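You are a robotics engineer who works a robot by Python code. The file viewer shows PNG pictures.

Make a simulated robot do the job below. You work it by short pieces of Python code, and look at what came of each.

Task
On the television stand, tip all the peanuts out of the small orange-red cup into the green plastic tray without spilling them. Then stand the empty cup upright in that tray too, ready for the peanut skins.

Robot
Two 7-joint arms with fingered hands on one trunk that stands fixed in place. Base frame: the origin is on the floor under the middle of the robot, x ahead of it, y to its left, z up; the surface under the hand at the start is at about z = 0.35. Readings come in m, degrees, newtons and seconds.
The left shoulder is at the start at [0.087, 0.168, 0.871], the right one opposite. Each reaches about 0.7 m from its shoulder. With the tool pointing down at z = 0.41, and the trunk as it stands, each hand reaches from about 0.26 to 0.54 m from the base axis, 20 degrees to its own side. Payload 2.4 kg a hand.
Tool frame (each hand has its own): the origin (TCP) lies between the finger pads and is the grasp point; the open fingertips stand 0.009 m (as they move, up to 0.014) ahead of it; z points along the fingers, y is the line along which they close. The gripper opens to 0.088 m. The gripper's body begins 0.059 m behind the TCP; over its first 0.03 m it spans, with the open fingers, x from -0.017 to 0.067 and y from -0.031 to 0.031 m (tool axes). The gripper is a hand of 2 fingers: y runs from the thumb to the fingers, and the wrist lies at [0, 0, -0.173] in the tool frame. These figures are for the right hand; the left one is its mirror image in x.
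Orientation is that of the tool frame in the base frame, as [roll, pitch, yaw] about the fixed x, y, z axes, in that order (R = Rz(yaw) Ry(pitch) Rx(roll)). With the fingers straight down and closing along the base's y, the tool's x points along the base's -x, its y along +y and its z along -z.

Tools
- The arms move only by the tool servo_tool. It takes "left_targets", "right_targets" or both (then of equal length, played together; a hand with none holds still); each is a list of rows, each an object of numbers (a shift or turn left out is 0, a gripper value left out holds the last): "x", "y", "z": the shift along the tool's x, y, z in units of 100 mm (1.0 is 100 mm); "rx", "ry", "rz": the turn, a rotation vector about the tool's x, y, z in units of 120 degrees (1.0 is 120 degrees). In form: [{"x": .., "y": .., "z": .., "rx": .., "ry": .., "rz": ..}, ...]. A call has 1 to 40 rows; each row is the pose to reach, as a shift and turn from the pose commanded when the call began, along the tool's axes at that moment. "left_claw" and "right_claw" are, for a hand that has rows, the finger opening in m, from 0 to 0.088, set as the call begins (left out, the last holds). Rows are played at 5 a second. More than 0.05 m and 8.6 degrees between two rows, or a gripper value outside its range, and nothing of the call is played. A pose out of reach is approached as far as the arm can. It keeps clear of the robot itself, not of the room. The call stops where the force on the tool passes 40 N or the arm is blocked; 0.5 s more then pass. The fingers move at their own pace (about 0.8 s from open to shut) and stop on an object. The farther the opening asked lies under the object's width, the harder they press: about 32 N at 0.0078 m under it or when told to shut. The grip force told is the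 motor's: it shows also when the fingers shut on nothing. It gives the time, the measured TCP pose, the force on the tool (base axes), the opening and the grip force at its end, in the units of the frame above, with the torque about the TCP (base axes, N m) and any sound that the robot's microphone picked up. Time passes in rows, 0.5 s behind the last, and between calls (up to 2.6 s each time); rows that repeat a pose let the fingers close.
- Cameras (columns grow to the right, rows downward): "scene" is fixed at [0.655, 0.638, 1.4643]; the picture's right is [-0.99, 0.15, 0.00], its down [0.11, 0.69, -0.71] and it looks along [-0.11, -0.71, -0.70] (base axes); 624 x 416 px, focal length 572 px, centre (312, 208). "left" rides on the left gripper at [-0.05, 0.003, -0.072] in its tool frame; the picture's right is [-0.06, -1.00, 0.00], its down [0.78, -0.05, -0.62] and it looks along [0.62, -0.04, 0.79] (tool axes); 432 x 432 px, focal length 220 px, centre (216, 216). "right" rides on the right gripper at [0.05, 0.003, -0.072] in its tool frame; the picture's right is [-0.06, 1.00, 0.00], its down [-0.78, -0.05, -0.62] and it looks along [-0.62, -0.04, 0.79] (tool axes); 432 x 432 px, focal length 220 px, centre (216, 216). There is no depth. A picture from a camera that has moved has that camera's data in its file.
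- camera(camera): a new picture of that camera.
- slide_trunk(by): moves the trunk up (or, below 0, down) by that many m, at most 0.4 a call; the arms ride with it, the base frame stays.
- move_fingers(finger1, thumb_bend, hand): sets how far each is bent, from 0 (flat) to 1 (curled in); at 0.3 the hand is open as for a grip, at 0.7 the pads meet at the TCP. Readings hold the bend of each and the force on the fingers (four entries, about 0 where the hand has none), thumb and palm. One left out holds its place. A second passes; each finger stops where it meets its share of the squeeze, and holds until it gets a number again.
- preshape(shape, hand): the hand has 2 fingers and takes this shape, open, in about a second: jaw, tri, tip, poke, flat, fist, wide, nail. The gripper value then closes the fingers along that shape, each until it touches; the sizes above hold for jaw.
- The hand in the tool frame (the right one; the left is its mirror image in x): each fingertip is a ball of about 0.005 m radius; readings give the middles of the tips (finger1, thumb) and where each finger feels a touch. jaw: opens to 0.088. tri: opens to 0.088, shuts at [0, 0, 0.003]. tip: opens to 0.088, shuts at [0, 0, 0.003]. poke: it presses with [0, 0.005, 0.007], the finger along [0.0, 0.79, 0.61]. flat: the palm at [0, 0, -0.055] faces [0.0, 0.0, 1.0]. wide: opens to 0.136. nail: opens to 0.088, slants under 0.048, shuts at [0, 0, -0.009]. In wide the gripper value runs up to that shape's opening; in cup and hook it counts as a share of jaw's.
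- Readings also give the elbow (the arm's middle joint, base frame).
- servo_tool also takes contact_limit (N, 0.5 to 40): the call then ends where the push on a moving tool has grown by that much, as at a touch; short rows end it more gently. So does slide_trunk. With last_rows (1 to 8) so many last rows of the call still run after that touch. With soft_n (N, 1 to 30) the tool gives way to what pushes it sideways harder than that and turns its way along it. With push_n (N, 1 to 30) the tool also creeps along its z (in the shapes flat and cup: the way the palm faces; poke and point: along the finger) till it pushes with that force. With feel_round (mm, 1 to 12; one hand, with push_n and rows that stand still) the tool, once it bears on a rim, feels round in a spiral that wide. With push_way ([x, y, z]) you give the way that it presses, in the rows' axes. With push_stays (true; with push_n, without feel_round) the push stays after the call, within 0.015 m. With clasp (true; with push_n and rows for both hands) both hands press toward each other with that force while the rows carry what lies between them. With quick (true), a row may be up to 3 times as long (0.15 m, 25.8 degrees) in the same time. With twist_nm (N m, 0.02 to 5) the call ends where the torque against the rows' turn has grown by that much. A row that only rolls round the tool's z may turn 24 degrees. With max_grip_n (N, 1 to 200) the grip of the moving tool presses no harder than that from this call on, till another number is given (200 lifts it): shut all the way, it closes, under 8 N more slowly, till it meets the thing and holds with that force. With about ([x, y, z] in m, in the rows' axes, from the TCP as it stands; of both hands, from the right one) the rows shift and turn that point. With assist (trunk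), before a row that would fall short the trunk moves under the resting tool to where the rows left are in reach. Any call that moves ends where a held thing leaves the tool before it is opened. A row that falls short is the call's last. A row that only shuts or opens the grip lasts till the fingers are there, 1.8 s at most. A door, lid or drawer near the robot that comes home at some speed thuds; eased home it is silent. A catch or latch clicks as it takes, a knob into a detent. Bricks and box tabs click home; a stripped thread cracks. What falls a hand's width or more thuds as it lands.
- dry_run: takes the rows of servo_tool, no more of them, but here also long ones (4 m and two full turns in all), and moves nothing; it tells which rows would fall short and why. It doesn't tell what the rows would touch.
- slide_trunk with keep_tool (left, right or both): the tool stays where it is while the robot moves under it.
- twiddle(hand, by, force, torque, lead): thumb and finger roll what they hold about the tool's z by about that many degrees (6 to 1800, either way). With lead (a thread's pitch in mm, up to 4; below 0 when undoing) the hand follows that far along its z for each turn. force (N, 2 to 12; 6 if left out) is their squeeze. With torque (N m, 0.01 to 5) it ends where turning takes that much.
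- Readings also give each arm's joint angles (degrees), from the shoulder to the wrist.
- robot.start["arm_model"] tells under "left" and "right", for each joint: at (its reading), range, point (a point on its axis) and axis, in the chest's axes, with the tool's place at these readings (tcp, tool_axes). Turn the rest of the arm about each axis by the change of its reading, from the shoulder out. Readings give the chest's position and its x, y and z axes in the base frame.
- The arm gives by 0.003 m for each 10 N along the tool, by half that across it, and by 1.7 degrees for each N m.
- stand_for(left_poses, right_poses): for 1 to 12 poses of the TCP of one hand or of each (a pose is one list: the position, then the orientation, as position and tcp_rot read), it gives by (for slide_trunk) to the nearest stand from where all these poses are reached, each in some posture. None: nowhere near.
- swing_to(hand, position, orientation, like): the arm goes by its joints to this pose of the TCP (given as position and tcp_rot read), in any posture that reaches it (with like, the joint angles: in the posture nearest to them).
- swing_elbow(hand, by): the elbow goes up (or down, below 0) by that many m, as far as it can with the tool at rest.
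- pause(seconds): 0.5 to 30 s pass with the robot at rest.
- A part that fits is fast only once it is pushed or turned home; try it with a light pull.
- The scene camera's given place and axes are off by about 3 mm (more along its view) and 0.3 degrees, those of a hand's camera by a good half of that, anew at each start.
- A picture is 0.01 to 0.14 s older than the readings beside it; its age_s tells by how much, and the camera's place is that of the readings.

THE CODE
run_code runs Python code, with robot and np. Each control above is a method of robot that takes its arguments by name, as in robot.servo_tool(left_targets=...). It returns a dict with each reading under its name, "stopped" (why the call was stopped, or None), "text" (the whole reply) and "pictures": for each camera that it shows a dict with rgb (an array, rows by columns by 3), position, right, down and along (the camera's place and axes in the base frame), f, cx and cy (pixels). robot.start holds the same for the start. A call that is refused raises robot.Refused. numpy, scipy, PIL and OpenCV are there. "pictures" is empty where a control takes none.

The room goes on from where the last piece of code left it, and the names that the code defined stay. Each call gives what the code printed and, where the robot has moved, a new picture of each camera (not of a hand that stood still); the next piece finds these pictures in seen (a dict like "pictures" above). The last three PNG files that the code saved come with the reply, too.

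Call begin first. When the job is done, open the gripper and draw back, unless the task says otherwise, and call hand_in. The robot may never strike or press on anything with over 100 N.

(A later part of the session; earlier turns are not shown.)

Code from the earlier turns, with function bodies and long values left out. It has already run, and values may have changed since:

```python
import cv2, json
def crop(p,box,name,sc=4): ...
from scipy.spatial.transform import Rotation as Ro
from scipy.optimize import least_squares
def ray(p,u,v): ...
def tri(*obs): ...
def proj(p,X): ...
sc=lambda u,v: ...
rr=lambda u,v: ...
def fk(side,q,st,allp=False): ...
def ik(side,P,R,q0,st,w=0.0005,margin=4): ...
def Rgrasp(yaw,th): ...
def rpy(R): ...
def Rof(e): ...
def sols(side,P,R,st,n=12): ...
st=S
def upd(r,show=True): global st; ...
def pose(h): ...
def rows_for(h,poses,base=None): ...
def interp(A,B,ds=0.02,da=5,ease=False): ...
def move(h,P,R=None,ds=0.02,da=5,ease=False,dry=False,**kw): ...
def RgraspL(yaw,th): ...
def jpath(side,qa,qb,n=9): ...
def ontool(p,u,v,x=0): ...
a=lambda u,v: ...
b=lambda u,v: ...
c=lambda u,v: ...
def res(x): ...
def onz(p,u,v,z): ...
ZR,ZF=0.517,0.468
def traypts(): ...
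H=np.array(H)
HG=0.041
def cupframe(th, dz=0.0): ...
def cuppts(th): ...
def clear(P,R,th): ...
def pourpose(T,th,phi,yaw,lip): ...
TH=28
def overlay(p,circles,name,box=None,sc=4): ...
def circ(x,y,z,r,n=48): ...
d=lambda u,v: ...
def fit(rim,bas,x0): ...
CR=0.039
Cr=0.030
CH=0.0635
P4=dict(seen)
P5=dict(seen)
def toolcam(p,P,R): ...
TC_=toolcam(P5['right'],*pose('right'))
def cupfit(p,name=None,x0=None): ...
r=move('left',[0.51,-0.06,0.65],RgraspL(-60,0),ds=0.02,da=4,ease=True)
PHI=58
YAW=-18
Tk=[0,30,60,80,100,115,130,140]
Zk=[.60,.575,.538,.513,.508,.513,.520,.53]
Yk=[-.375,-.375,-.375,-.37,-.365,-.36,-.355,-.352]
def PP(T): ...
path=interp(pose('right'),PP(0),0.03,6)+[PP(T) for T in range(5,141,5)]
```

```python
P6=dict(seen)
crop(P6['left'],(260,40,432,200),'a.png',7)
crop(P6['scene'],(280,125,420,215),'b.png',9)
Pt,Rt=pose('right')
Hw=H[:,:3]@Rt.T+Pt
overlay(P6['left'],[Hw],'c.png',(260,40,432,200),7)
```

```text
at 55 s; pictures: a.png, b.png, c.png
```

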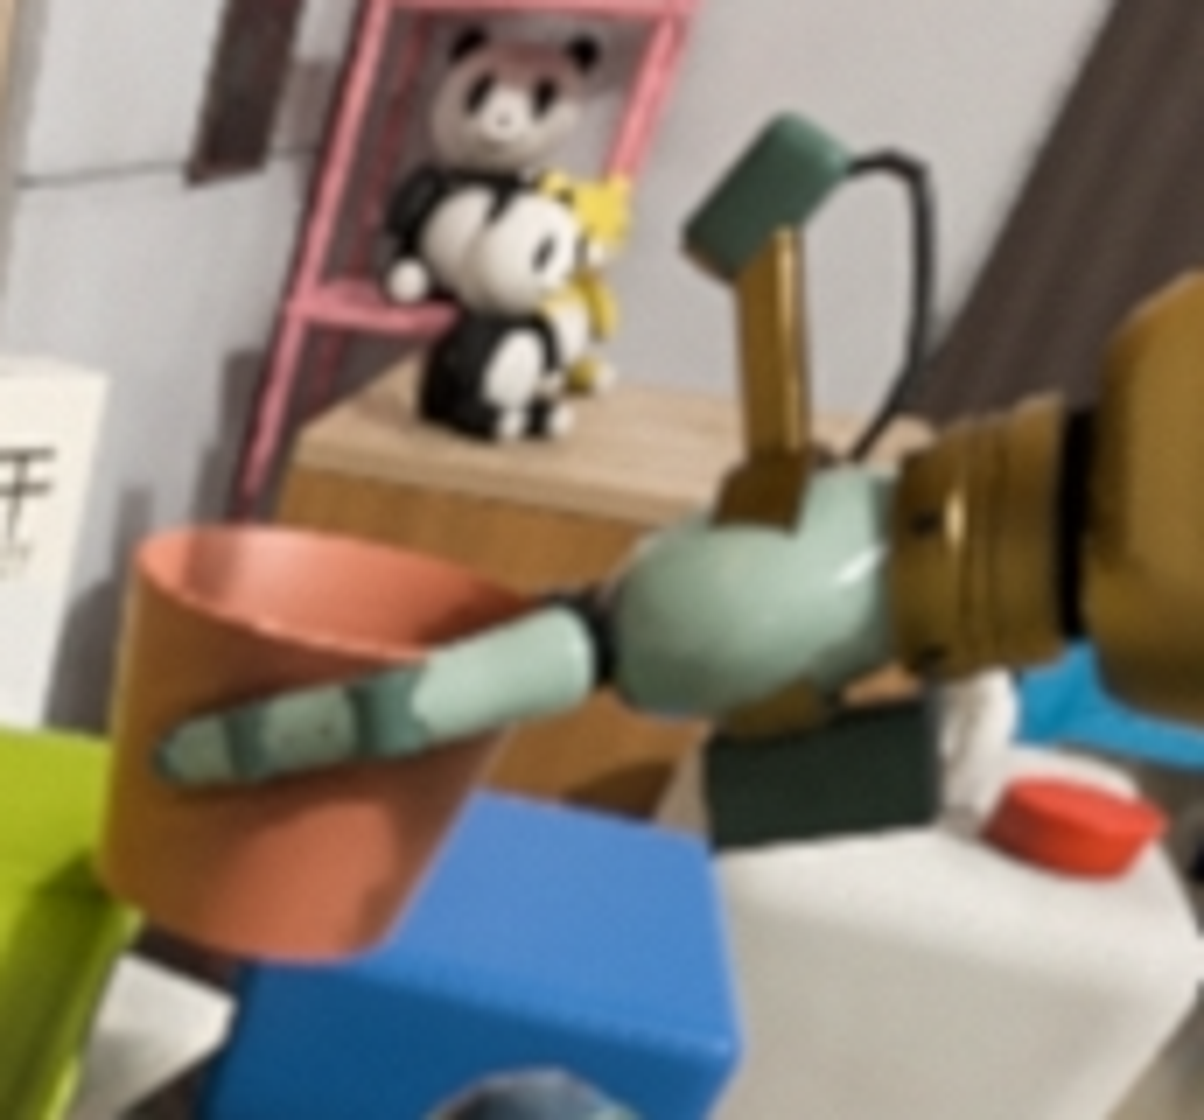

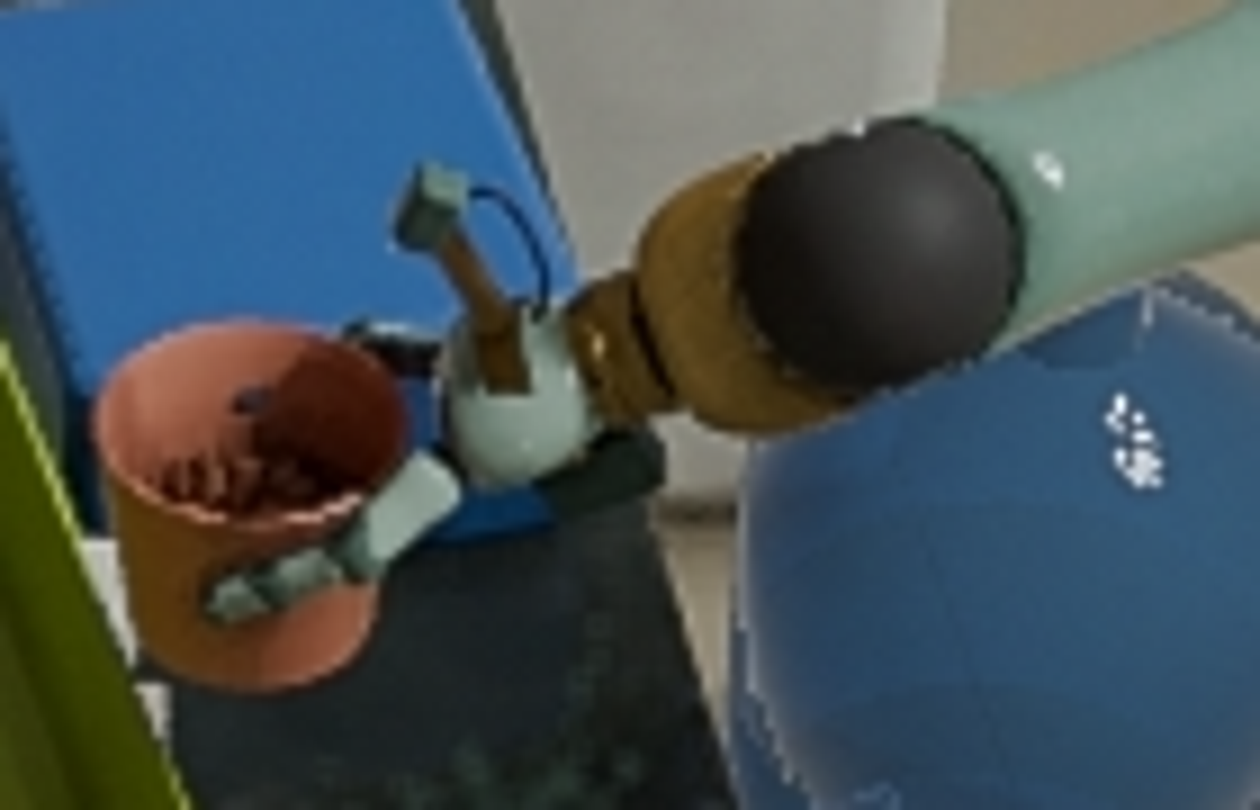

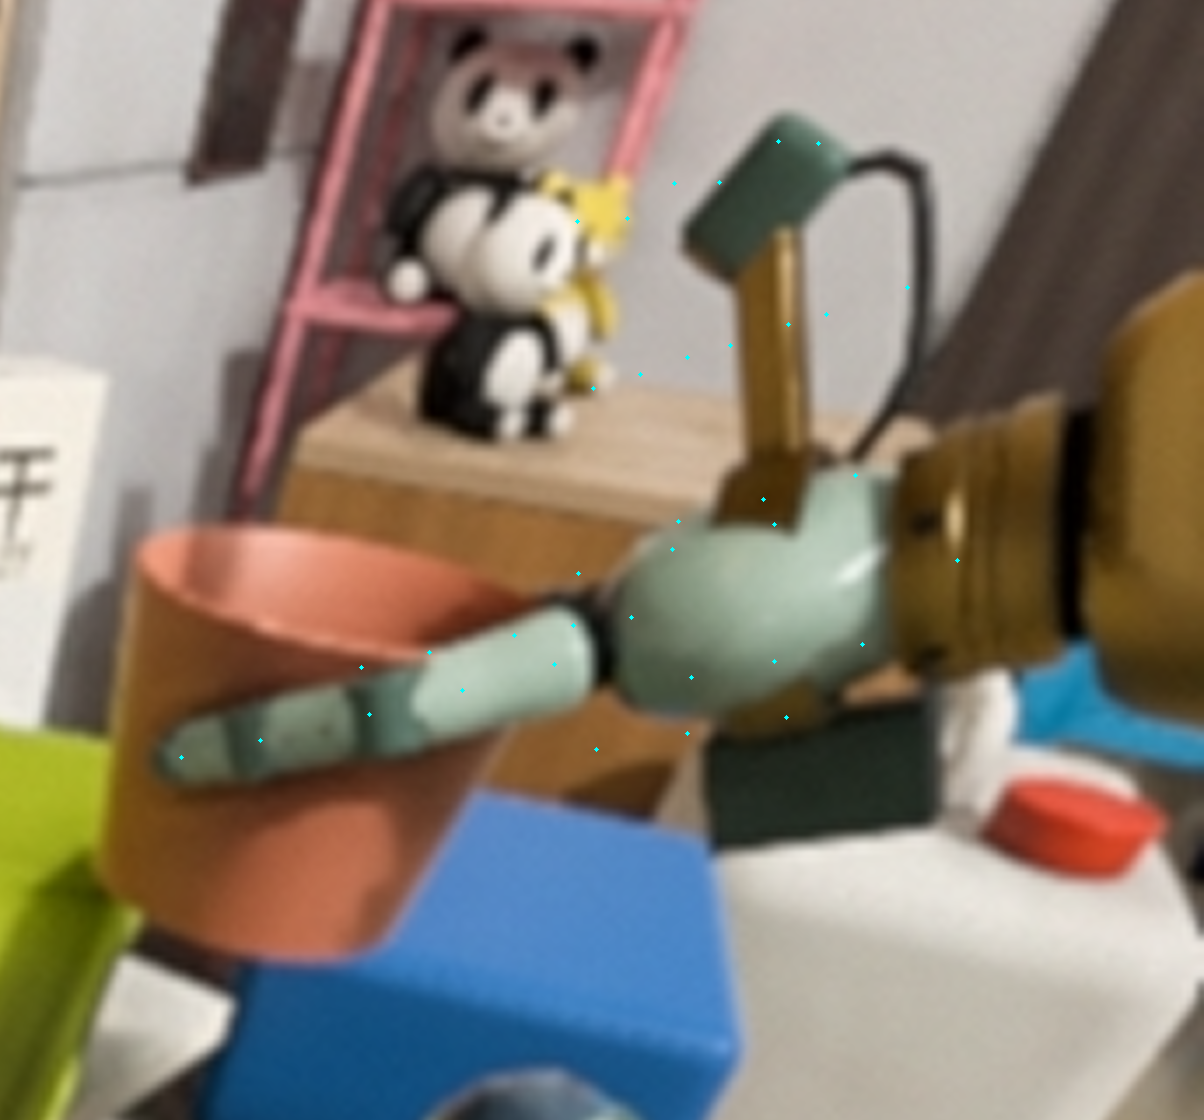

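```python
def ony(p,u,v,y):
    o,d=ray(p,u,v);o=Rt.T@(o-Pt);d=Rt.T@d
    return np.round(o+d*(y-o[1])/d[1],4)
l=lambda u,v:(P6['left'],260+u/7,40+v/7)
s_=lambda u,v:(P6['scene'],280+u/9,125+v/9)
for y in(-0.015,0):
    print(y,[ony(*l(u,v),y) for u,v in((712,850),(935,820),(703,742),(938,700),(1190,715),(1120,330),(925,165))])
print(Rt.T@(tri(l(712,850),s_(560,525))[0]-Pt),Rt.T@(tri(l(935,820),s_(665,480))[0]-Pt))
```

```text
-0.015 [array([-0.0364, -0.015 , -0.0737]), array([-0.0361, -0.015 , -0.1034]), array([-0.0182, -0.015 , -0.0736]), array([-0.0178, -0.015 , -0.1042]), array([-0.0257, -0.015 , -0.1317]), array([ 0.0265, -0.015 , -0.1243]), array([ 0.0542, -0.015 , -0.1045])]
0 [array([-0.0401,  0.    , -0.0701]), array([-0.0397,  0.    , -0.1013]), array([-0.0209,  0.    , -0.07  ]), array([-0.0205,  0.    , -0.1021]), array([-0.0288,  0.    , -0.131 ]), array([ 0.026 ,  0.    , -0.1232]), array([ 0.0551,  0.    , -0.1025])]
[-0.0375 -0.0112 -0.0732] [-0.0378 -0.0077 -0.1025]
at 55 s; pictures: none, as the robot has not moved
```

```python
H=np.r_[H,[(x,y,z,0.002) for x in(-0.037,) for y in(-0.011,0.011) for z in np.linspace(-0.074,-0.103,5)],[(0.055,0,-0.104,0.003)]]
Yk=[-.36,-.36,-.36,-.355,-.35,-.347,-.345,-.345]
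for T in range(0,141,10):print(T,np.round(PP(T)[0],3),clear(*PP(T),TH))
for yw in(-20,-30,-40):
  for xy in((0.668,-0.43),(0.675,-0.415),(0.685,-0.42),(0.665,-0.40)):
    P=np.array([*xy,ZF+HG]);R=Rgrasp(yw,TH);q,e1,e2=ik('right',P,R,np.array([50,20,-20,70,20,-30,90.]),st,w=0.003);print('place',yw,xy,clear(P,R,TH),np.round(q),round(e1,4))
```

```text
0 [ 0.627 -0.385  0.578] (np.float64(0.061), [-0.037, -0.011, -0.074], np.float64(0.101), 'cup', np.float64(0.045), np.float64(0.068))
10 [ 0.627 -0.39   0.576] (np.float64(0.065), [-0.037, -0.011, -0.074], np.float64(0.093), 'cup', np.float64(0.042), np.float64(0.063))
20 [ 0.629 -0.395  0.576] (np.float64(0.07), [-0.037, -0.011, -0.074], np.float64(0.087), 'cup', np.float64(0.042), np.float64(0.059))
30 [ 0.634 -0.399  0.575] (np.float64(0.072), [0.0, -0.037, -0.03], np.float64(0.08), 'cup', np.float64(0.045), np.float64(0.057))
40 [ 0.64  -0.401  0.57 ] (np.float64(0.065), [0.0, -0.037, -0.03], np.float64(0.071), 'cup', np.float64(0.048), np.float64(0.052))
50 [ 0.647 -0.401  0.566] (np.float64(0.06), [0.0, -0.037, -0.03], np.float64(0.061), 'cup', np.float64(0.054), np.float64(0.048))
60 [ 0.654 -0.399  0.561] (np.float64(0.057), [0.0, -0.037, -0.03], np.float64(0.053), 'cup', np.float64(0.062), np.float64(0.046))
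70 [ 0.659 -0.392  0.554] (np.float64(0.054), [0.0, -0.037, -0.03], np.float64(0.044), 'cup', np.float64(0.071), np.float64(0.044))
80 [ 0.662 -0.384  0.548] (np.float64(0.052), [-0.014, -0.029, -0.075], np.float64(0.036), 'cup', np.float64(0.071), np.float64(0.043))
90 [ 0.662 -0.374  0.55 ] (np.float64(0.049), [0.014, -0.029, -0.088], np.float64(0.037), 'cup', np.float64(0.071), np.float64(0.043))
100 [ 0.662 -0.365  0.55 ] (np.float64(0.04), [0.014, -0.029, -0.088], np.float64(0.039), 'cup', np.float64(0.07), np.float64(0.04))
110 [ 0.66  -0.355  0.556] (np.float64(0.035), [0.014, -0.029, -0.088], np.float64(0.046), 'cup', np.float64(0.07), np.float64(0.043))
120 [ 0.657 -0.346  0.56 ] (np.float64(0.03), [0.014, -0.029, -0.088], np.float64(0.047), 'cup', np.float64(0.069), np.float64(0.047))
130 [ 0.654 -0.338  0.564] (np.float64(0.022), [0.0, 0.0, -0.135], np.float64(0.039), 'cup', np.float64(0.069), np.float64(0.052))
140 [ 0.651 -0.331  0.572] (np.float64(0.015), [0.0, 0.0, -0.135], np.float64(0.035), 'cup', np.float64(0.071), np.float64(0.062))
place -20 (0.668, -0.43) (np.float64(0.007), [-0.037, 0.011, -0.103], np.float64(0.033), 'cup', np.float64(0.027), np.float64(-0.0)) [ 63.  30.  -7.  45.  19. -27.  99.] 0.0
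place -20 (0.675, -0.415) (np.float64(0.013), [-0.037, 0.011, -0.103], np.float64(0.033), 'cup', np.float64(0.041), np.float64(-0.0)) [ 64.  28.  -7.  45.  14. -28. 102.] 0.0
place -20 (0.685, -0.42) (np.float64(0.022), [-0.037, 0.011, -0.103], np.float64(0.033), 'cup', np.float64(0.034), np.float64(-0.0)) [ 69.  27. -10.  36.  18. -23.  99.] 0.0
place -20 (0.665, -0.4) (np.float64(0.008), [-0.037, 0.011, -0.103], np.float64(0.033), 'cup', np.float64(0.057), np.float64(-0.0)) [ 58.  26.  -4.  55.  10. -32. 105.] 0.0
place -30 (0.668, -0.43) (np.float64(0.013), [-0.037, 0.011, -0.103], np.float64(0.033), 'cup', np.float64(0.027), np.float64(-0.0)) [ 64.  24.  -2.  45.  -6. -31. 119.] 0.0
place -30 (0.675, -0.415) (np.float64(0.021), [-0.037, 0.011, -0.103], np.float64(0.033), 'cup', np.float64(0.041), np.float64(-0.0)) [ 65.  23.  -3.  45.  -9. -32. 121.] 0.0
place -30 (0.685, -0.42) (np.float64(0.027), [0.0, 0.0, -0.135], np.float64(0.033), 'cup', np.float64(0.035), np.float64(-0.0)) [ 70.  23.  -6.  35. -10. -27. 123.] 0.0
place -30 (0.665, -0.4) (np.float64(0.014), [-0.037, 0.011, -0.103], np.float64(0.033), 'cup', np.float64(0.057), np.float64(-0.0)) [ 60.  21.  -0.  54. -11. -37. 121.] 0.0
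place -40 (0.668, -0.43) (np.float64(0.023), [-0.037, 0.011, -0.103], np.float64(0.033), 'cup', np.float64(0.027), np.float64(-0.0)) [ 68.  23.  -8.  41. -21. -37. 141.] 0.0
place -40 (0.675, -0.415) (np.float64(0.029), [0.0, 0.0, -0.135], np.float64(0.033), 'cup', np.float64(0.041), np.float64(-0.0)) [ 69.  22. -11.  39. -23. -38. 144.] 0.0
place -40 (0.685, -0.42) (np.float64(0.034), [0.0, 0.0, -0.135], np.float64(0.033), 'cup', np.float64(0.034), np.float64(-0.0)) [ 76.  22. -19.  27. -23. -33. 150.] 0.0
place -40 (0.665, -0.4) (np.float64(0.024), [-0.037, 0.011, -0.103], np.float64(0.033), 'cup', np.float64(0.057), np.float64(-0.0)) [ 63.  20.  -7.  50. -24. -43. 141.] 0.0
at 55 s; pictures: none, as the robot has not moved
```

```python
r=move('right',*PP(0),ds=0.015,da=3,ease=True)
def tilt(T0,T1,step,hold=0,**kw):
    n=int(np.ceil(abs(T1-T0)/step));Ts=list(np.linspace(T0,T1,n+1)[1:])+[T1]*hold
    r=upd(robot.servo_tool(right_targets=rows_for('right',[PP(T) for T in Ts]),**kw),False)
    P,R=pose('right');print('T',T1,'stopped',r['stopped'],'err',np.round(P-PP(T1)[0],4),round(np.degrees(Ro.from_matrix(R.T@PP(T1)[1]).magnitude()),1),'F',r['right_ft_force'],'w',r['right_grip_width'],r['right_finger forces'],r.get('right_touch'),'q',r['right_joint angles'],[k+str(v) for k,v in r.items() if 'sound' in k])
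    return r
r=tilt(0,50,3,contact_limit=6)
cupfit(robot.camera(camera='right')['pictures']['right'])
p=robot.camera(camera='left')['pictures']['left'];crop(p,(110,70,350,260),'a.png',5)
```

```text
stopped: None t 58.6
left [0.5111, -0.0609, 0.6511] [-176.7, 89.7, 123.5] F [-0.1, -0.3, 0.7] T [0.01, -0.02, 0.03] w 0.0879 0.0 q [48.1, 19.6, -35.7, 110.2, -116.7, 31.2, -115.0]
right [0.6269, -0.3845, 0.5776] [179.4, -62.2, -17.6] F [0.1, -0.4, -0.6] T [0.01, -0.03, -0.03] w 0.0686 7.0 q [51.9, 47.1, -20.5, 85.2, 17.0, -48.1, 128.8]
T 50 stopped None err [-0.001  -0.0005  0.0013] 0.2 F [-0.7, 0.2, -0.8] w 0.0685 [7.1, 0.0, 0.0, 0.0, 7.9, 0.1] [[0.0003, 0.036, -0.0002], [-0.0001, -0.0371, 0.0009]] q [72.4, 50.4, -42.3, 68.4, 38.3, -50.9, 62.5] []
rim centre [ 0.019   0.0003 -0.0127] slant 29.3 side 2.8 rms 0.3 base [-0.0363 -0.0028  0.0184]
at 63 s; pictures: scene, right, a.png
```

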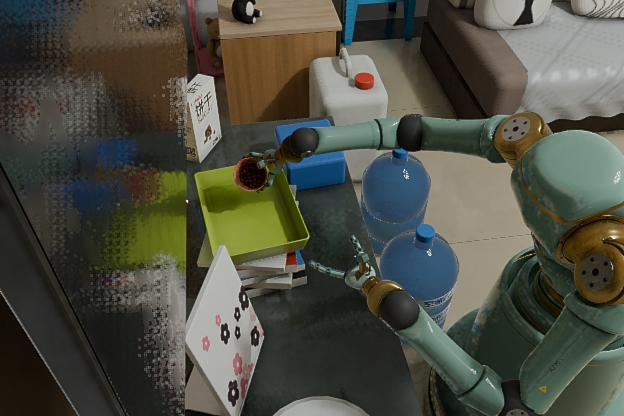

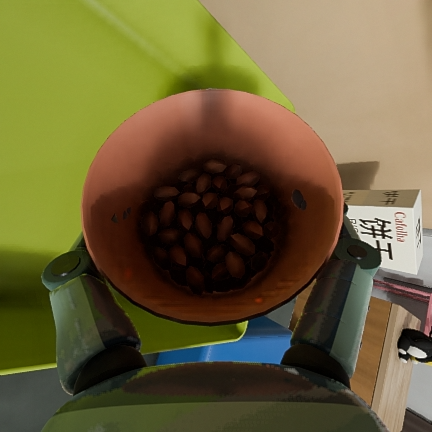

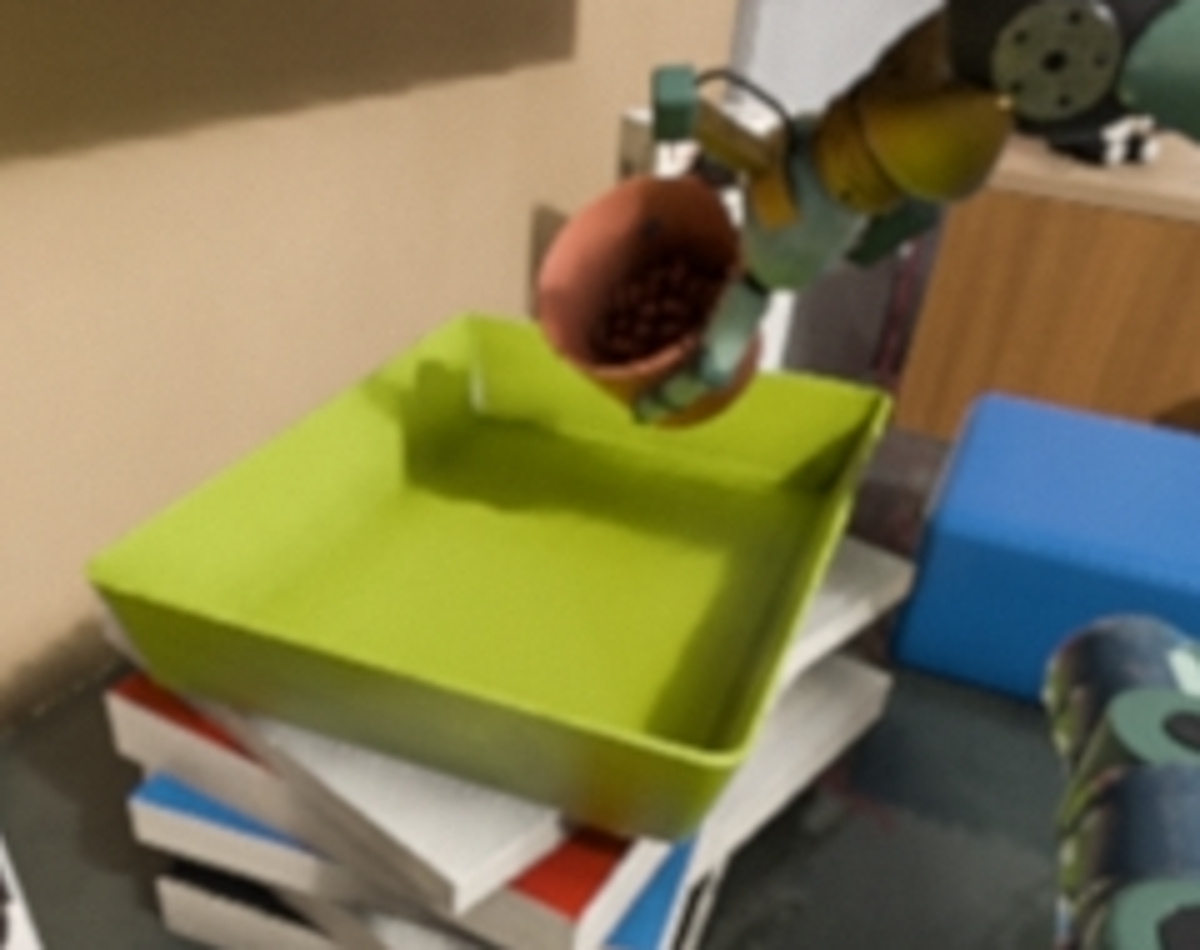

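```python
Zk=[.60,.575,.534,.505,.502,.511,.520,.53]
r=tilt(50,80,1.2,hold=3,contact_limit=6)
p=robot.camera(camera='left')['pictures']['left'];crop(p,(110,70,350,260),'a.png',5)
```

```text
T 80 stopped None err [0.0003 0.0003 0.0005] 0.3 F [-0.4, 0.7, -0.5] w 0.0683 [7.1, 0.1, 0.0, 0.1, 8.0, 0.1] [[-0.0005, 0.0359, -0.0001], [0.0, -0.0373, 0.0004]] q [72.5, 49.0, -53.3, 66.6, 24.8, -38.4, 44.4] []
at 69 s; pictures: scene, right, a.png
```

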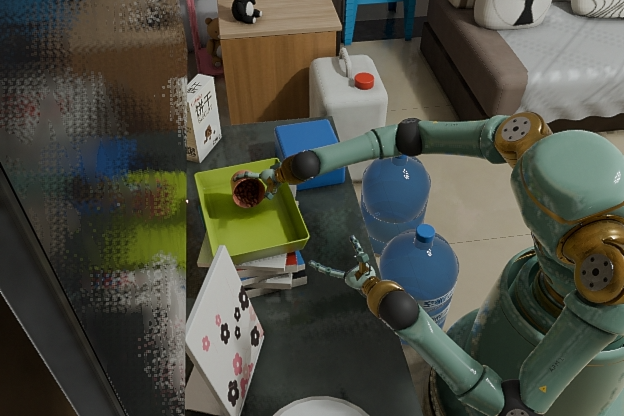

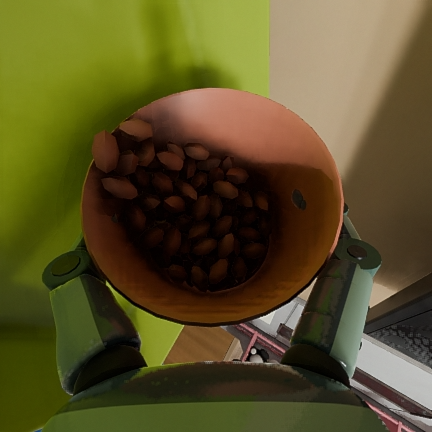

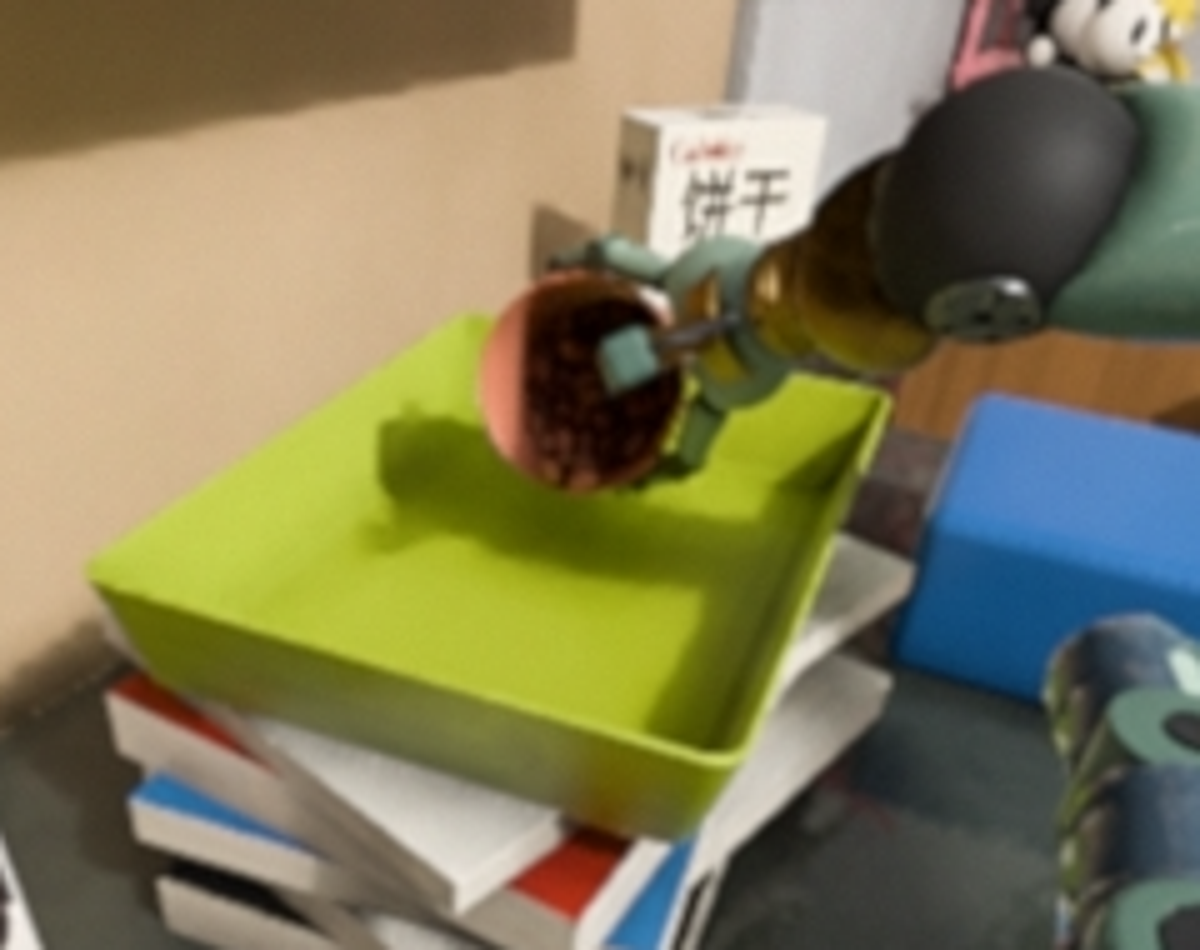

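```python
r=tilt(80,100,0.6,hold=4,contact_limit=6)
p=robot.camera(camera='left')['pictures']['left'];crop(p,(110,70,350,260),'a.png',5)
```

```text
T 100 stopped None err [-0.0006  0.0001 -0.0002] 0.4 F [-0.1, -0.3, -1.3] w 0.0682 [6.9, 0.0, 0.0, 0.0, 8.1, 0.0] [[0.0003, 0.0362, -0.0004], [-0.0004, -0.0366, 0.0017]] q [67.5, 48.9, -53.0, 72.2, 1.9, -35.5, 45.5] []
at 78 s; pictures: scene, right, a.png
```

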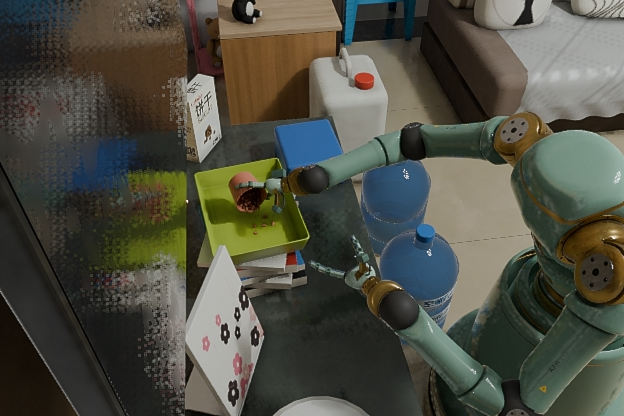

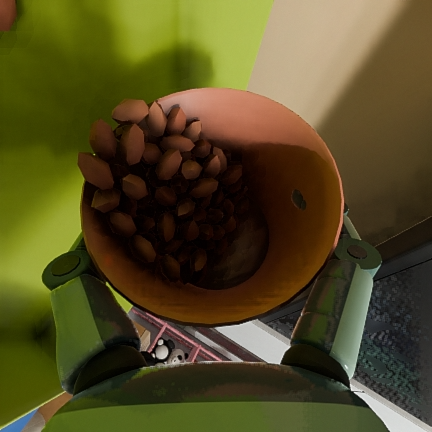

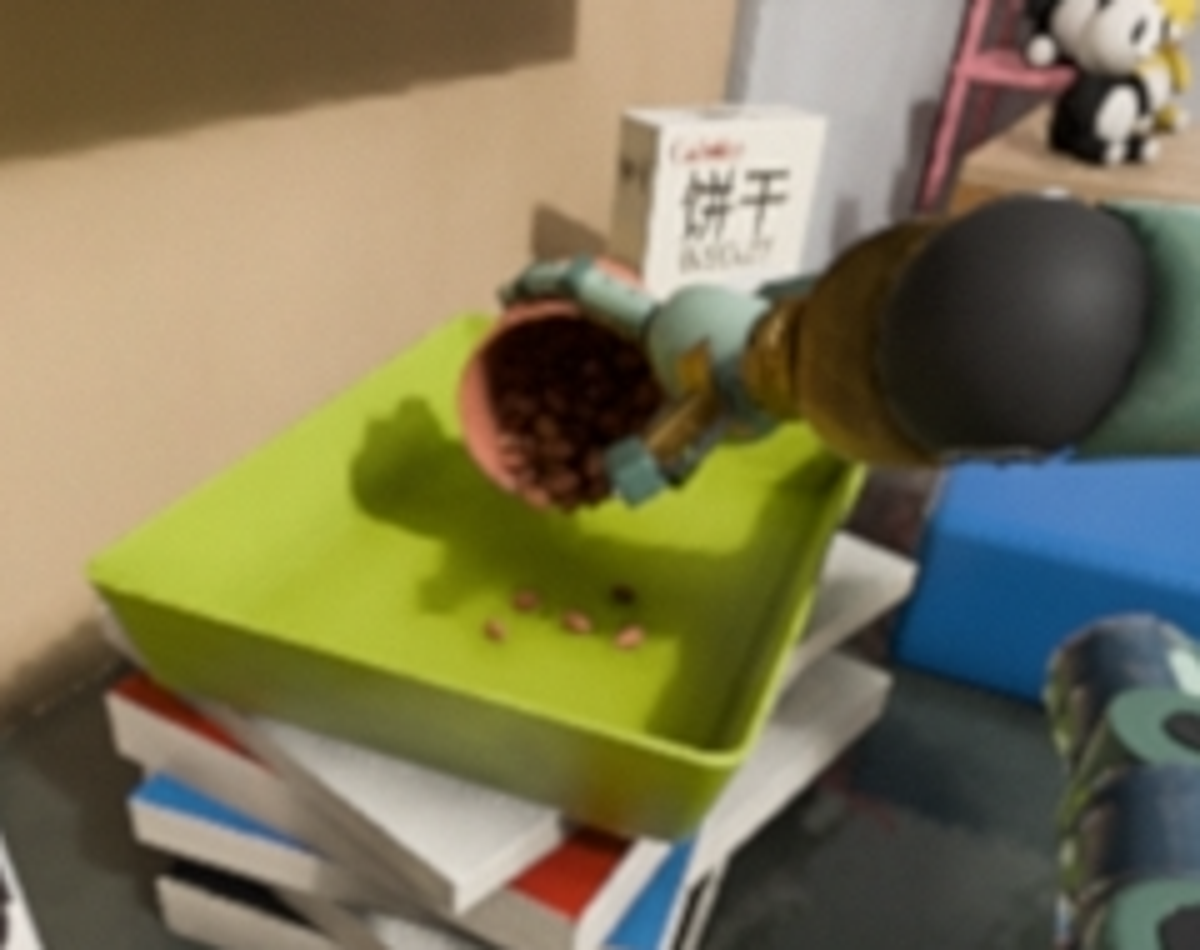

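```python
r=tilt(100,115,0.5,hold=5,contact_limit=6)
p=robot.camera(camera='left')['pictures']['left'];crop(p,(110,70,350,260),'a.png',5)
```

```text
T 115 stopped None err [0.0003 0.0007 0.    ] 0.2 F [-0.1, -0.1, 0.4] w 0.0682 [7.2, 0.0, 0.1, 0.0, 7.6, 0.0] [[0.0, 0.0359, 0.0004], [-0.0005, -0.0364, 0.0012]] q [65.2, 48.9, -54.2, 75.7, -18.0, -36.9, 49.9] []
at 85 s; pictures: scene, right, a.png
```

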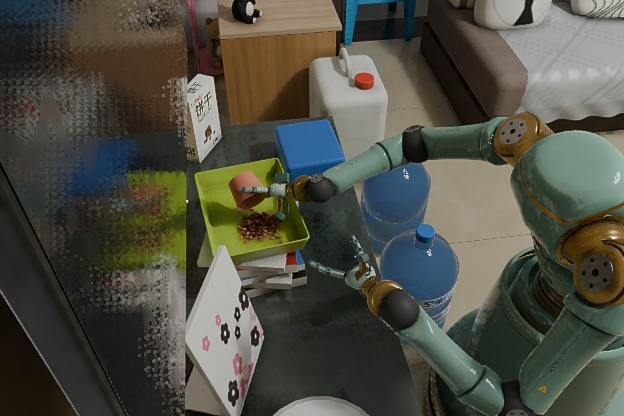

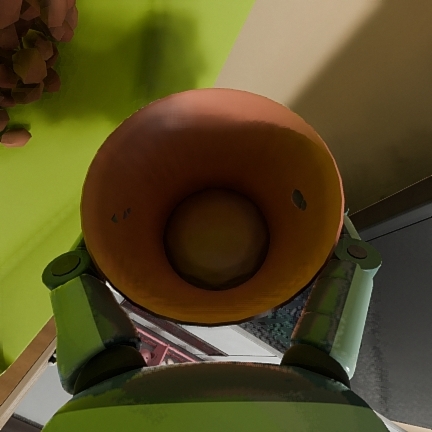

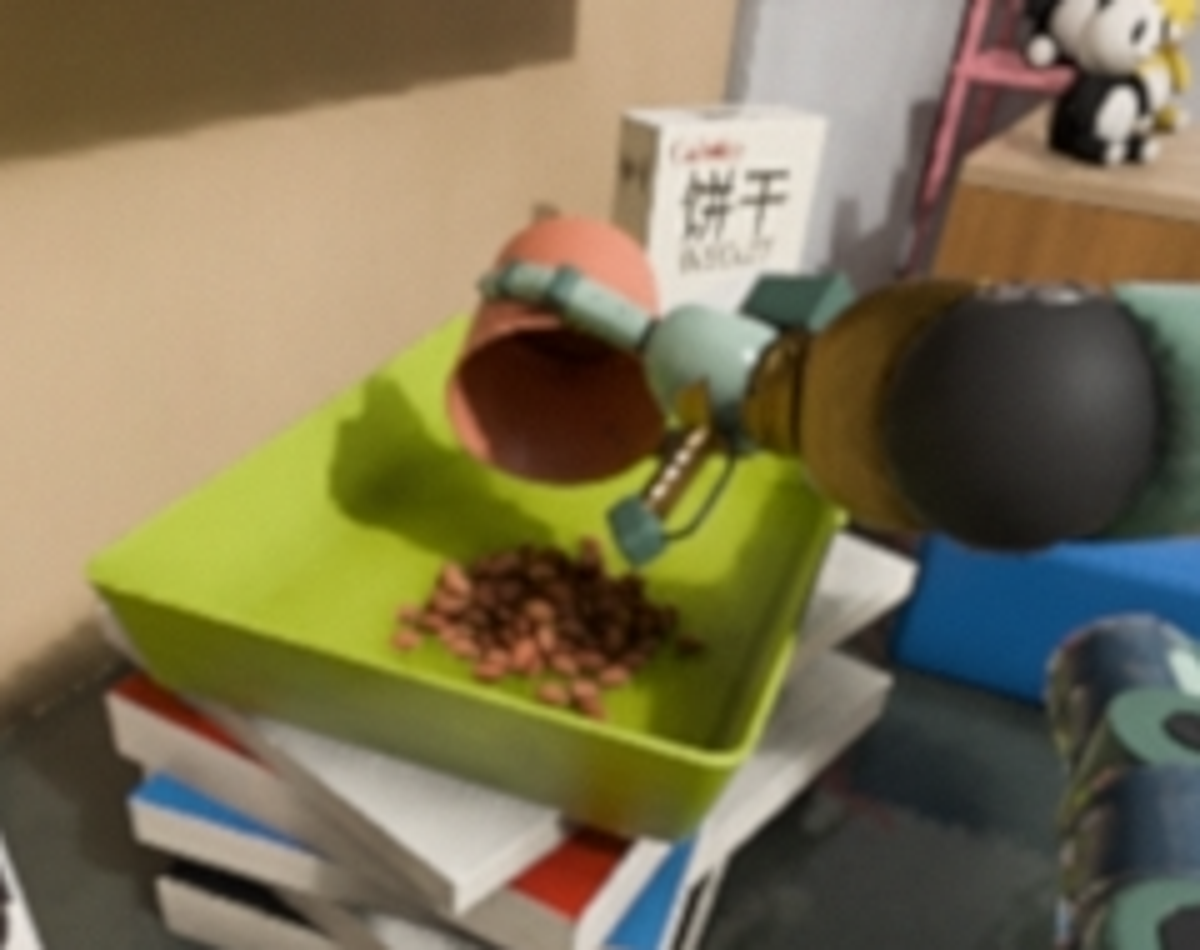

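```python
P,R=pose('right');r=move('right',P+[0,0,0.025],R,ds=0.008)
Zk=[.60,.58,.55,.535,.53,.536,.545,.555]
r=tilt(115,0,4,hold=1)
r=move('right',[0.665,-0.41,0.58],Rgrasp(-35,TH),ds=0.01,da=3,ease=True)
p=robot.camera(camera='right')['pictures']['right'];c_,n_=cupfit(p)
Pt,Rt=pose('right');print('cup axis',Rt@n_,'base',Pt+Rt@(c_-n_*CH))
p=robot.camera(camera='left')['pictures']['left'];crop(p,(110,70,350,260),'a.png',5)
```

```text
stopped: None t 86.3
left [0.5111, -0.0609, 0.651] [-176.2, 89.6, 123.9] F [-0.2, 0.3, -0.7] T [0.01, 0.0, -0.01] w 0.0879 0.1 q [48.2, 19.6, -35.6, 110.3, -117.0, 31.4, -114.8]
right [0.6587, -0.3506, 0.5818] [106.5, 37.0, 82.1] F [-0.1, 0.0, -1.2] T [0.01, -0.02, 0.02] w 0.0682 6.5 q [67.4, 51.3, -54.5, 79.7, -12.3, -39.2, 45.6]
T 0 stopped None err [-0.0004  0.001  -0.0024] 0.2 F [-0.1, -0.1, 0.0] w 0.0682 [7.3, 0.0, 0.0, 0.1, 7.3, 0.0] [[0.0004, 0.0365, 0.0001], [-0.0003, -0.0363, 0.0003]] q [52.2, 46.7, -20.7, 84.6, 16.9, -48.0, 128.7] []
stopped: None t 95.0
left [0.5111, -0.0608, 0.6511] [-175.7, 89.7, 124.5] F [0.3, -0.4, 0.4] T [0.0, 0.0, -0.04] w 0.0879 0.1 q [48.2, 19.6, -35.6, 110.3, -116.9, 31.3, -114.9]
right [0.6661, -0.4098, 0.5818] [179.7, -62.4, -34.9] F [-0.6, -0.2, -0.9] T [-0.02, 0.02, 0.02] w 0.0682 6.8 q [65.5, 34.3, -20.8, 65.6, -1.8, -53.6, 137.0]
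rim centre [ 0.0174 -0.003  -0.0174] slant 34.0 side -3.2 rms 1.31 base [-0.0352  0.0006  0.018 ]
cup axis [-0.0573  0.112   0.9921] base [ 0.6655 -0.4102  0.5422]
at 95 s; pictures: scene, right, a.png
```

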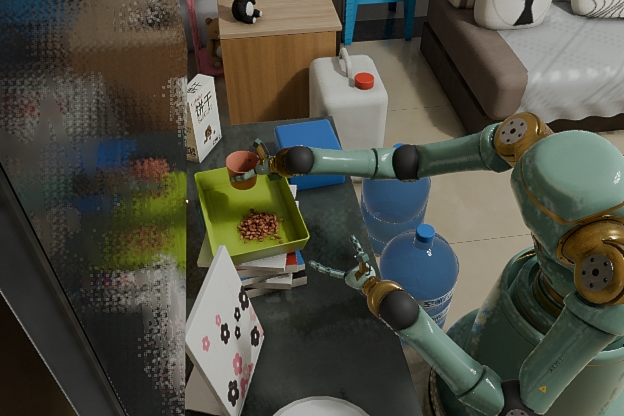

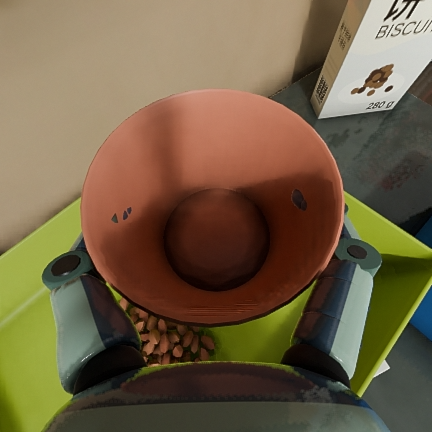

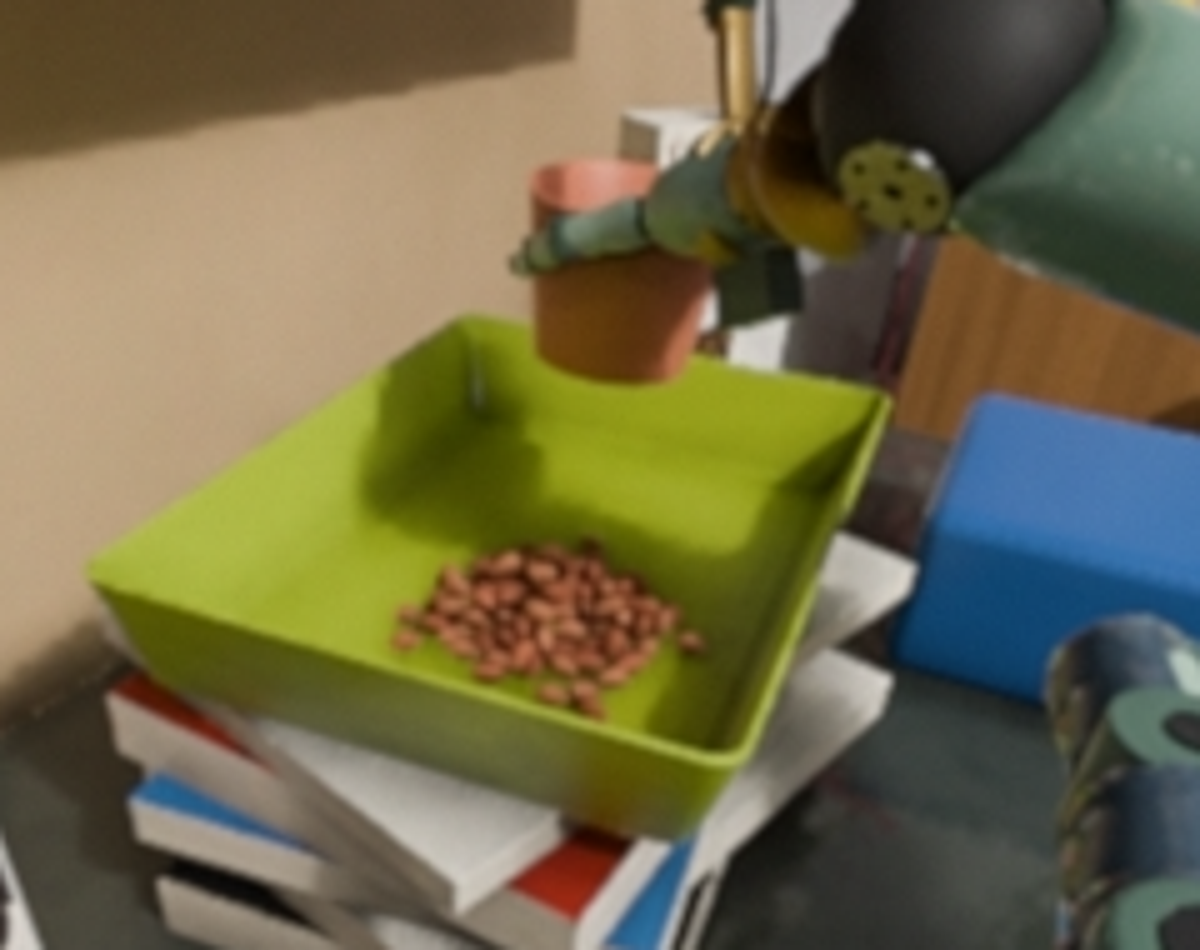

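```python
P7=dict(seen);pl=p
q=dict(P7['right']);im=np.array(q['rgb']).copy()
im0=np.array(P7['right']['rgb'])
cv2.fillPoly(im,[np.array([[100,282],[125,300],[150,315],[180,325],[222,328],[222,370],[100,370]])],(0,0,0));q['rgb']=im
c_,n_=cupfit(q);print('cup axis',Rt@n_,'base',Pt+Rt@(c_-n_*CH))
for uv in((590,548),(460,578),(410,625),(695,642),(595,705),(530,555)):
    print(np.round(onz(pl,110+uv[0]/5,70+uv[1]/5,0.472),3))
SP=np.array([0.675,-0.418])
overlay(pl,[circ(*SP,ZF,Cr)],'a.png',(110,70,350,260),5)
overlay(P7['scene'],[circ(*SP,ZF,Cr)],'b.png',(180,130,340,280),7)
print(clear(np.array([*SP,ZF+HG]),Rgrasp(-35,29),TH))
r=move('right',[*SP,ZF+HG-0.005],Rgrasp(-35,29),ds=0.01,dry=True)
```

```text
rim centre [ 0.019  -0.0002 -0.0132] slant 29.8 side 1.9 rms 0.35 base [-0.0361 -0.0023  0.0183]
cup axis [-0.0483 -0.0032  0.9988] base [ 0.667  -0.4077  0.5413]
[ 0.65  -0.375  0.472]
[ 0.682 -0.322  0.472]
[ 0.678 -0.282  0.472]
[ 0.584 -0.335  0.472]
[ 0.597 -0.278  0.472]
[ 0.668 -0.355  0.472]
(np.float64(0.027), [-0.037, 0.011, -0.103], np.float64(0.033), 'cup', np.float64(0.038), np.float64(-0.001))
every row is in reach
right fingertips at the last pose, as now bent (base frame): [[0.656, -0.451, 0.501], [0.7, -0.386, 0.502]]
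at 95 s; pictures: scene, a.png, b.png
```

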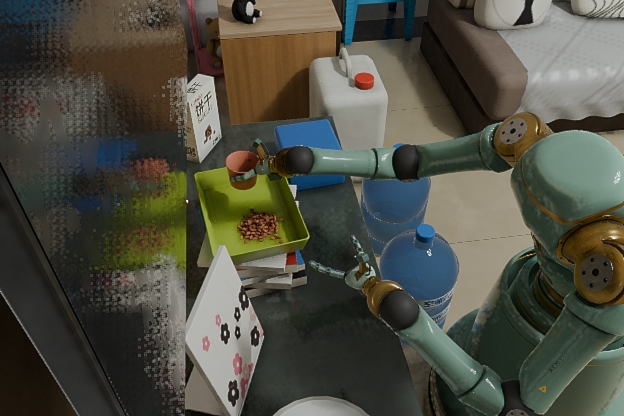

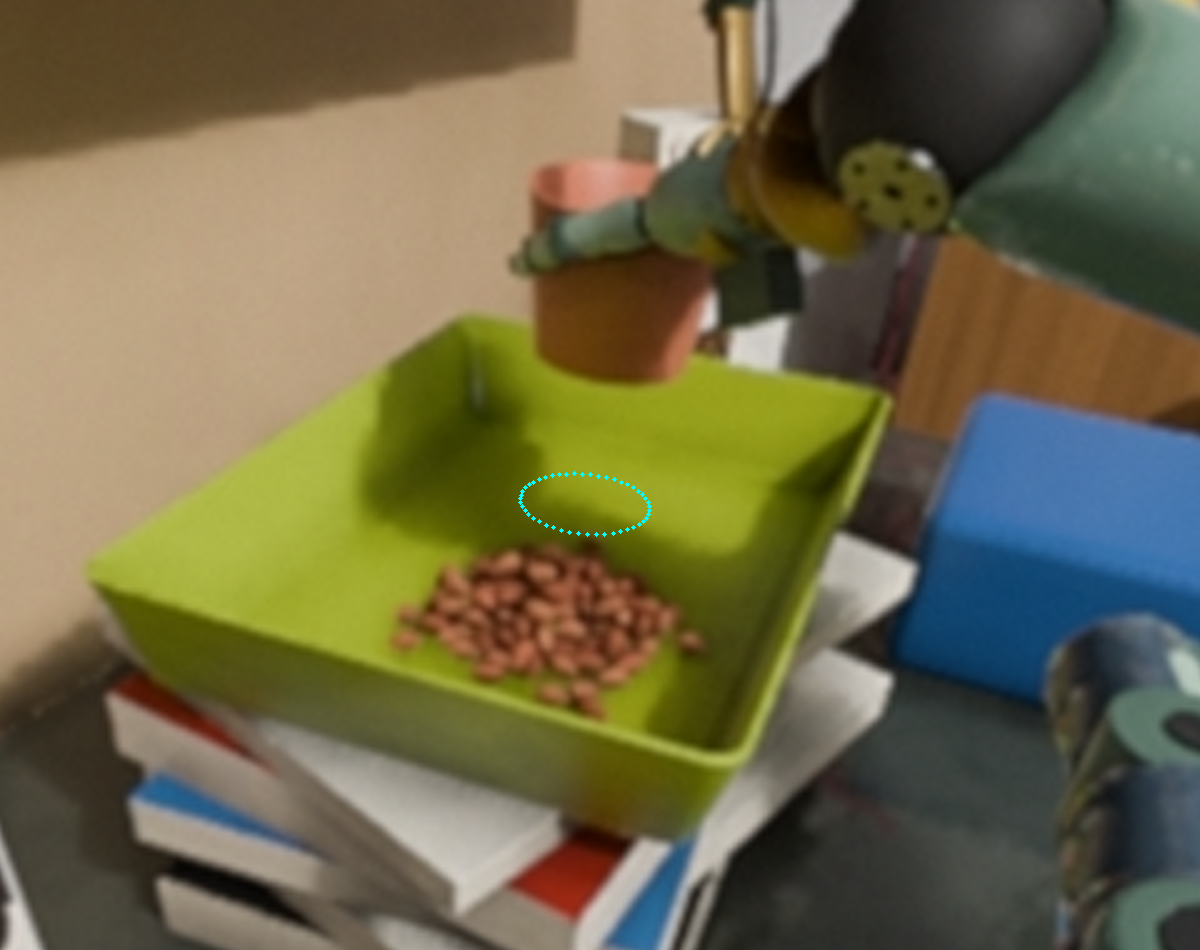

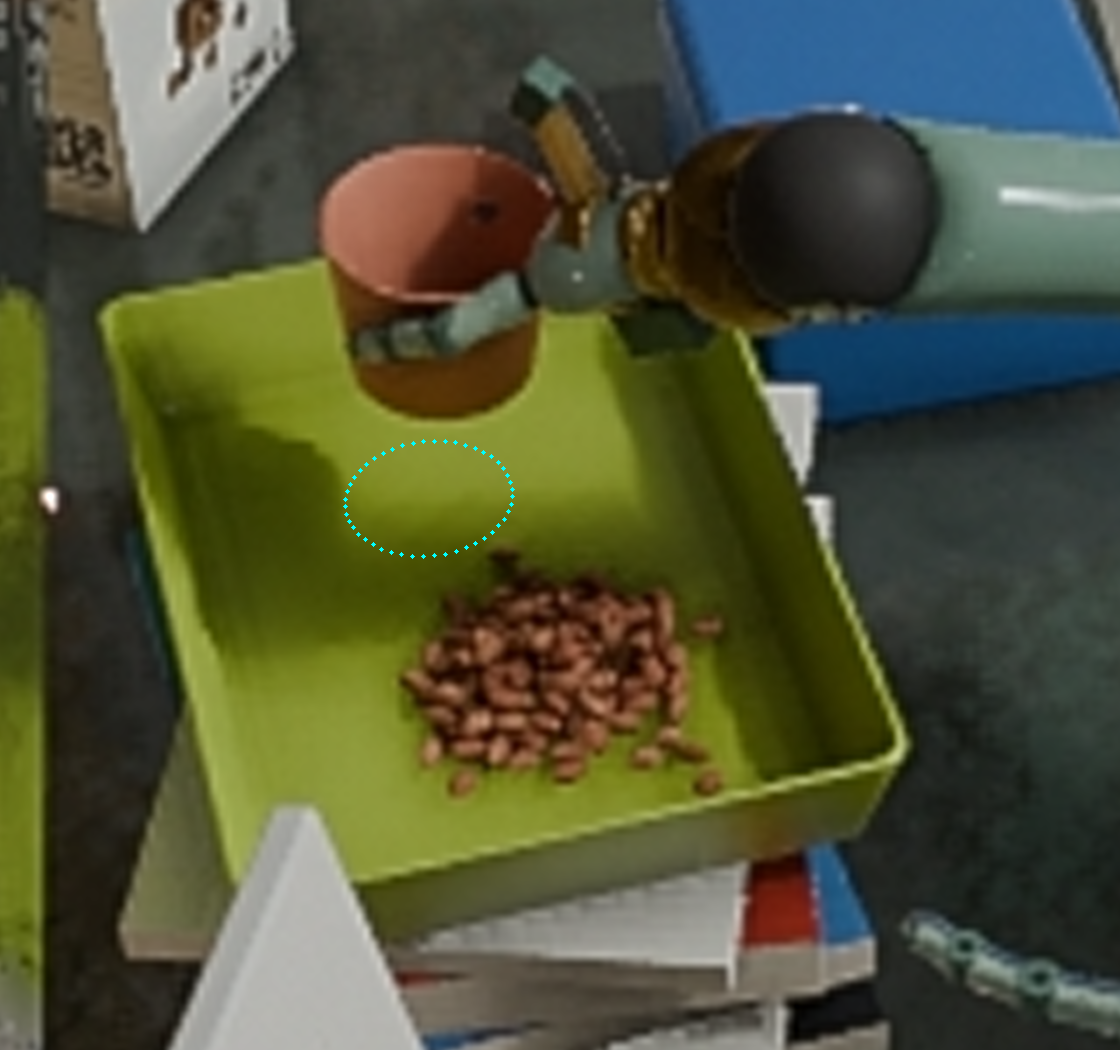

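```python
n_t=Ro.from_rotvec([0,np.radians(29.4),0]).apply(Ro.from_rotvec([0,0,np.radians(1.8)]).apply([1,0,0]))
R0=Rgrasp(-35,29);aw=R0@n_t;ax=np.cross(aw,[0,0,1]);RP=Ro.from_rotvec(ax).as_matrix()@R0;print(RP@n_t,rpy(RP))
base_t=np.array([-0.0363,-0.0023,0.0183])
SP=np.array([0.677,-0.420]);PPL=np.array([*SP,ZF])-RP@base_t;print(PPL)
r=move('right',PPL+[0,0,0.06],RP,ds=0.008,da=2)
r=move('right',PPL+[0,0,0.013],RP,ds=0.005,contact_limit=3)
p=robot.camera(camera='left')['pictures']['left'];crop(p,(110,70,350,260),'a.png',5)
crop(robot.camera(camera='scene')['pictures']['scene'],(180,130,340,280),'b.png',7)
```

```text
[-0. -0.  1.] [176.3377 -60.55   -31.8036]
[ 0.678  -0.4219  0.5087]
stopped: None t 95.9
left [0.5112, -0.0608, 0.651] [-175.0, 89.7, 125.1] F [-1.0, -0.5, 0.3] T [0.0, -0.03, -0.02] w 0.0879 0.0 q [48.2, 19.6, -35.6, 110.3, -116.9, 31.3, -114.9]
right [0.6779, -0.4213, 0.5674] [177.5, -60.5, -32.5] F [-0.5, 0.8, -0.5] T [-0.01, -0.01, 0.03] w 0.0682 7.1 q [70.1, 32.4, -21.9, 55.0, -0.7, -48.7, 133.8]
stopped: None t 98.4
left [0.5111, -0.0608, 0.6511] [-175.6, 89.5, 124.5] F [0.2, -0.1, -0.1] T [-0.01, 0.01, -0.02] w 0.0879 0.0 q [48.1, 19.6, -35.6, 110.3, -116.9, 31.3, -114.9]
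right [0.6781, -0.4236, 0.5225] [175.6, -60.3, -31.1] F [-0.6, 0.8, -0.8] T [0.04, -0.04, -0.01] w 0.0682 6.8 q [69.8, 28.9, -22.1, 44.6, -6.7, -40.2, 137.8]
at 98 s; pictures: scene, right, a.png, b.png
```

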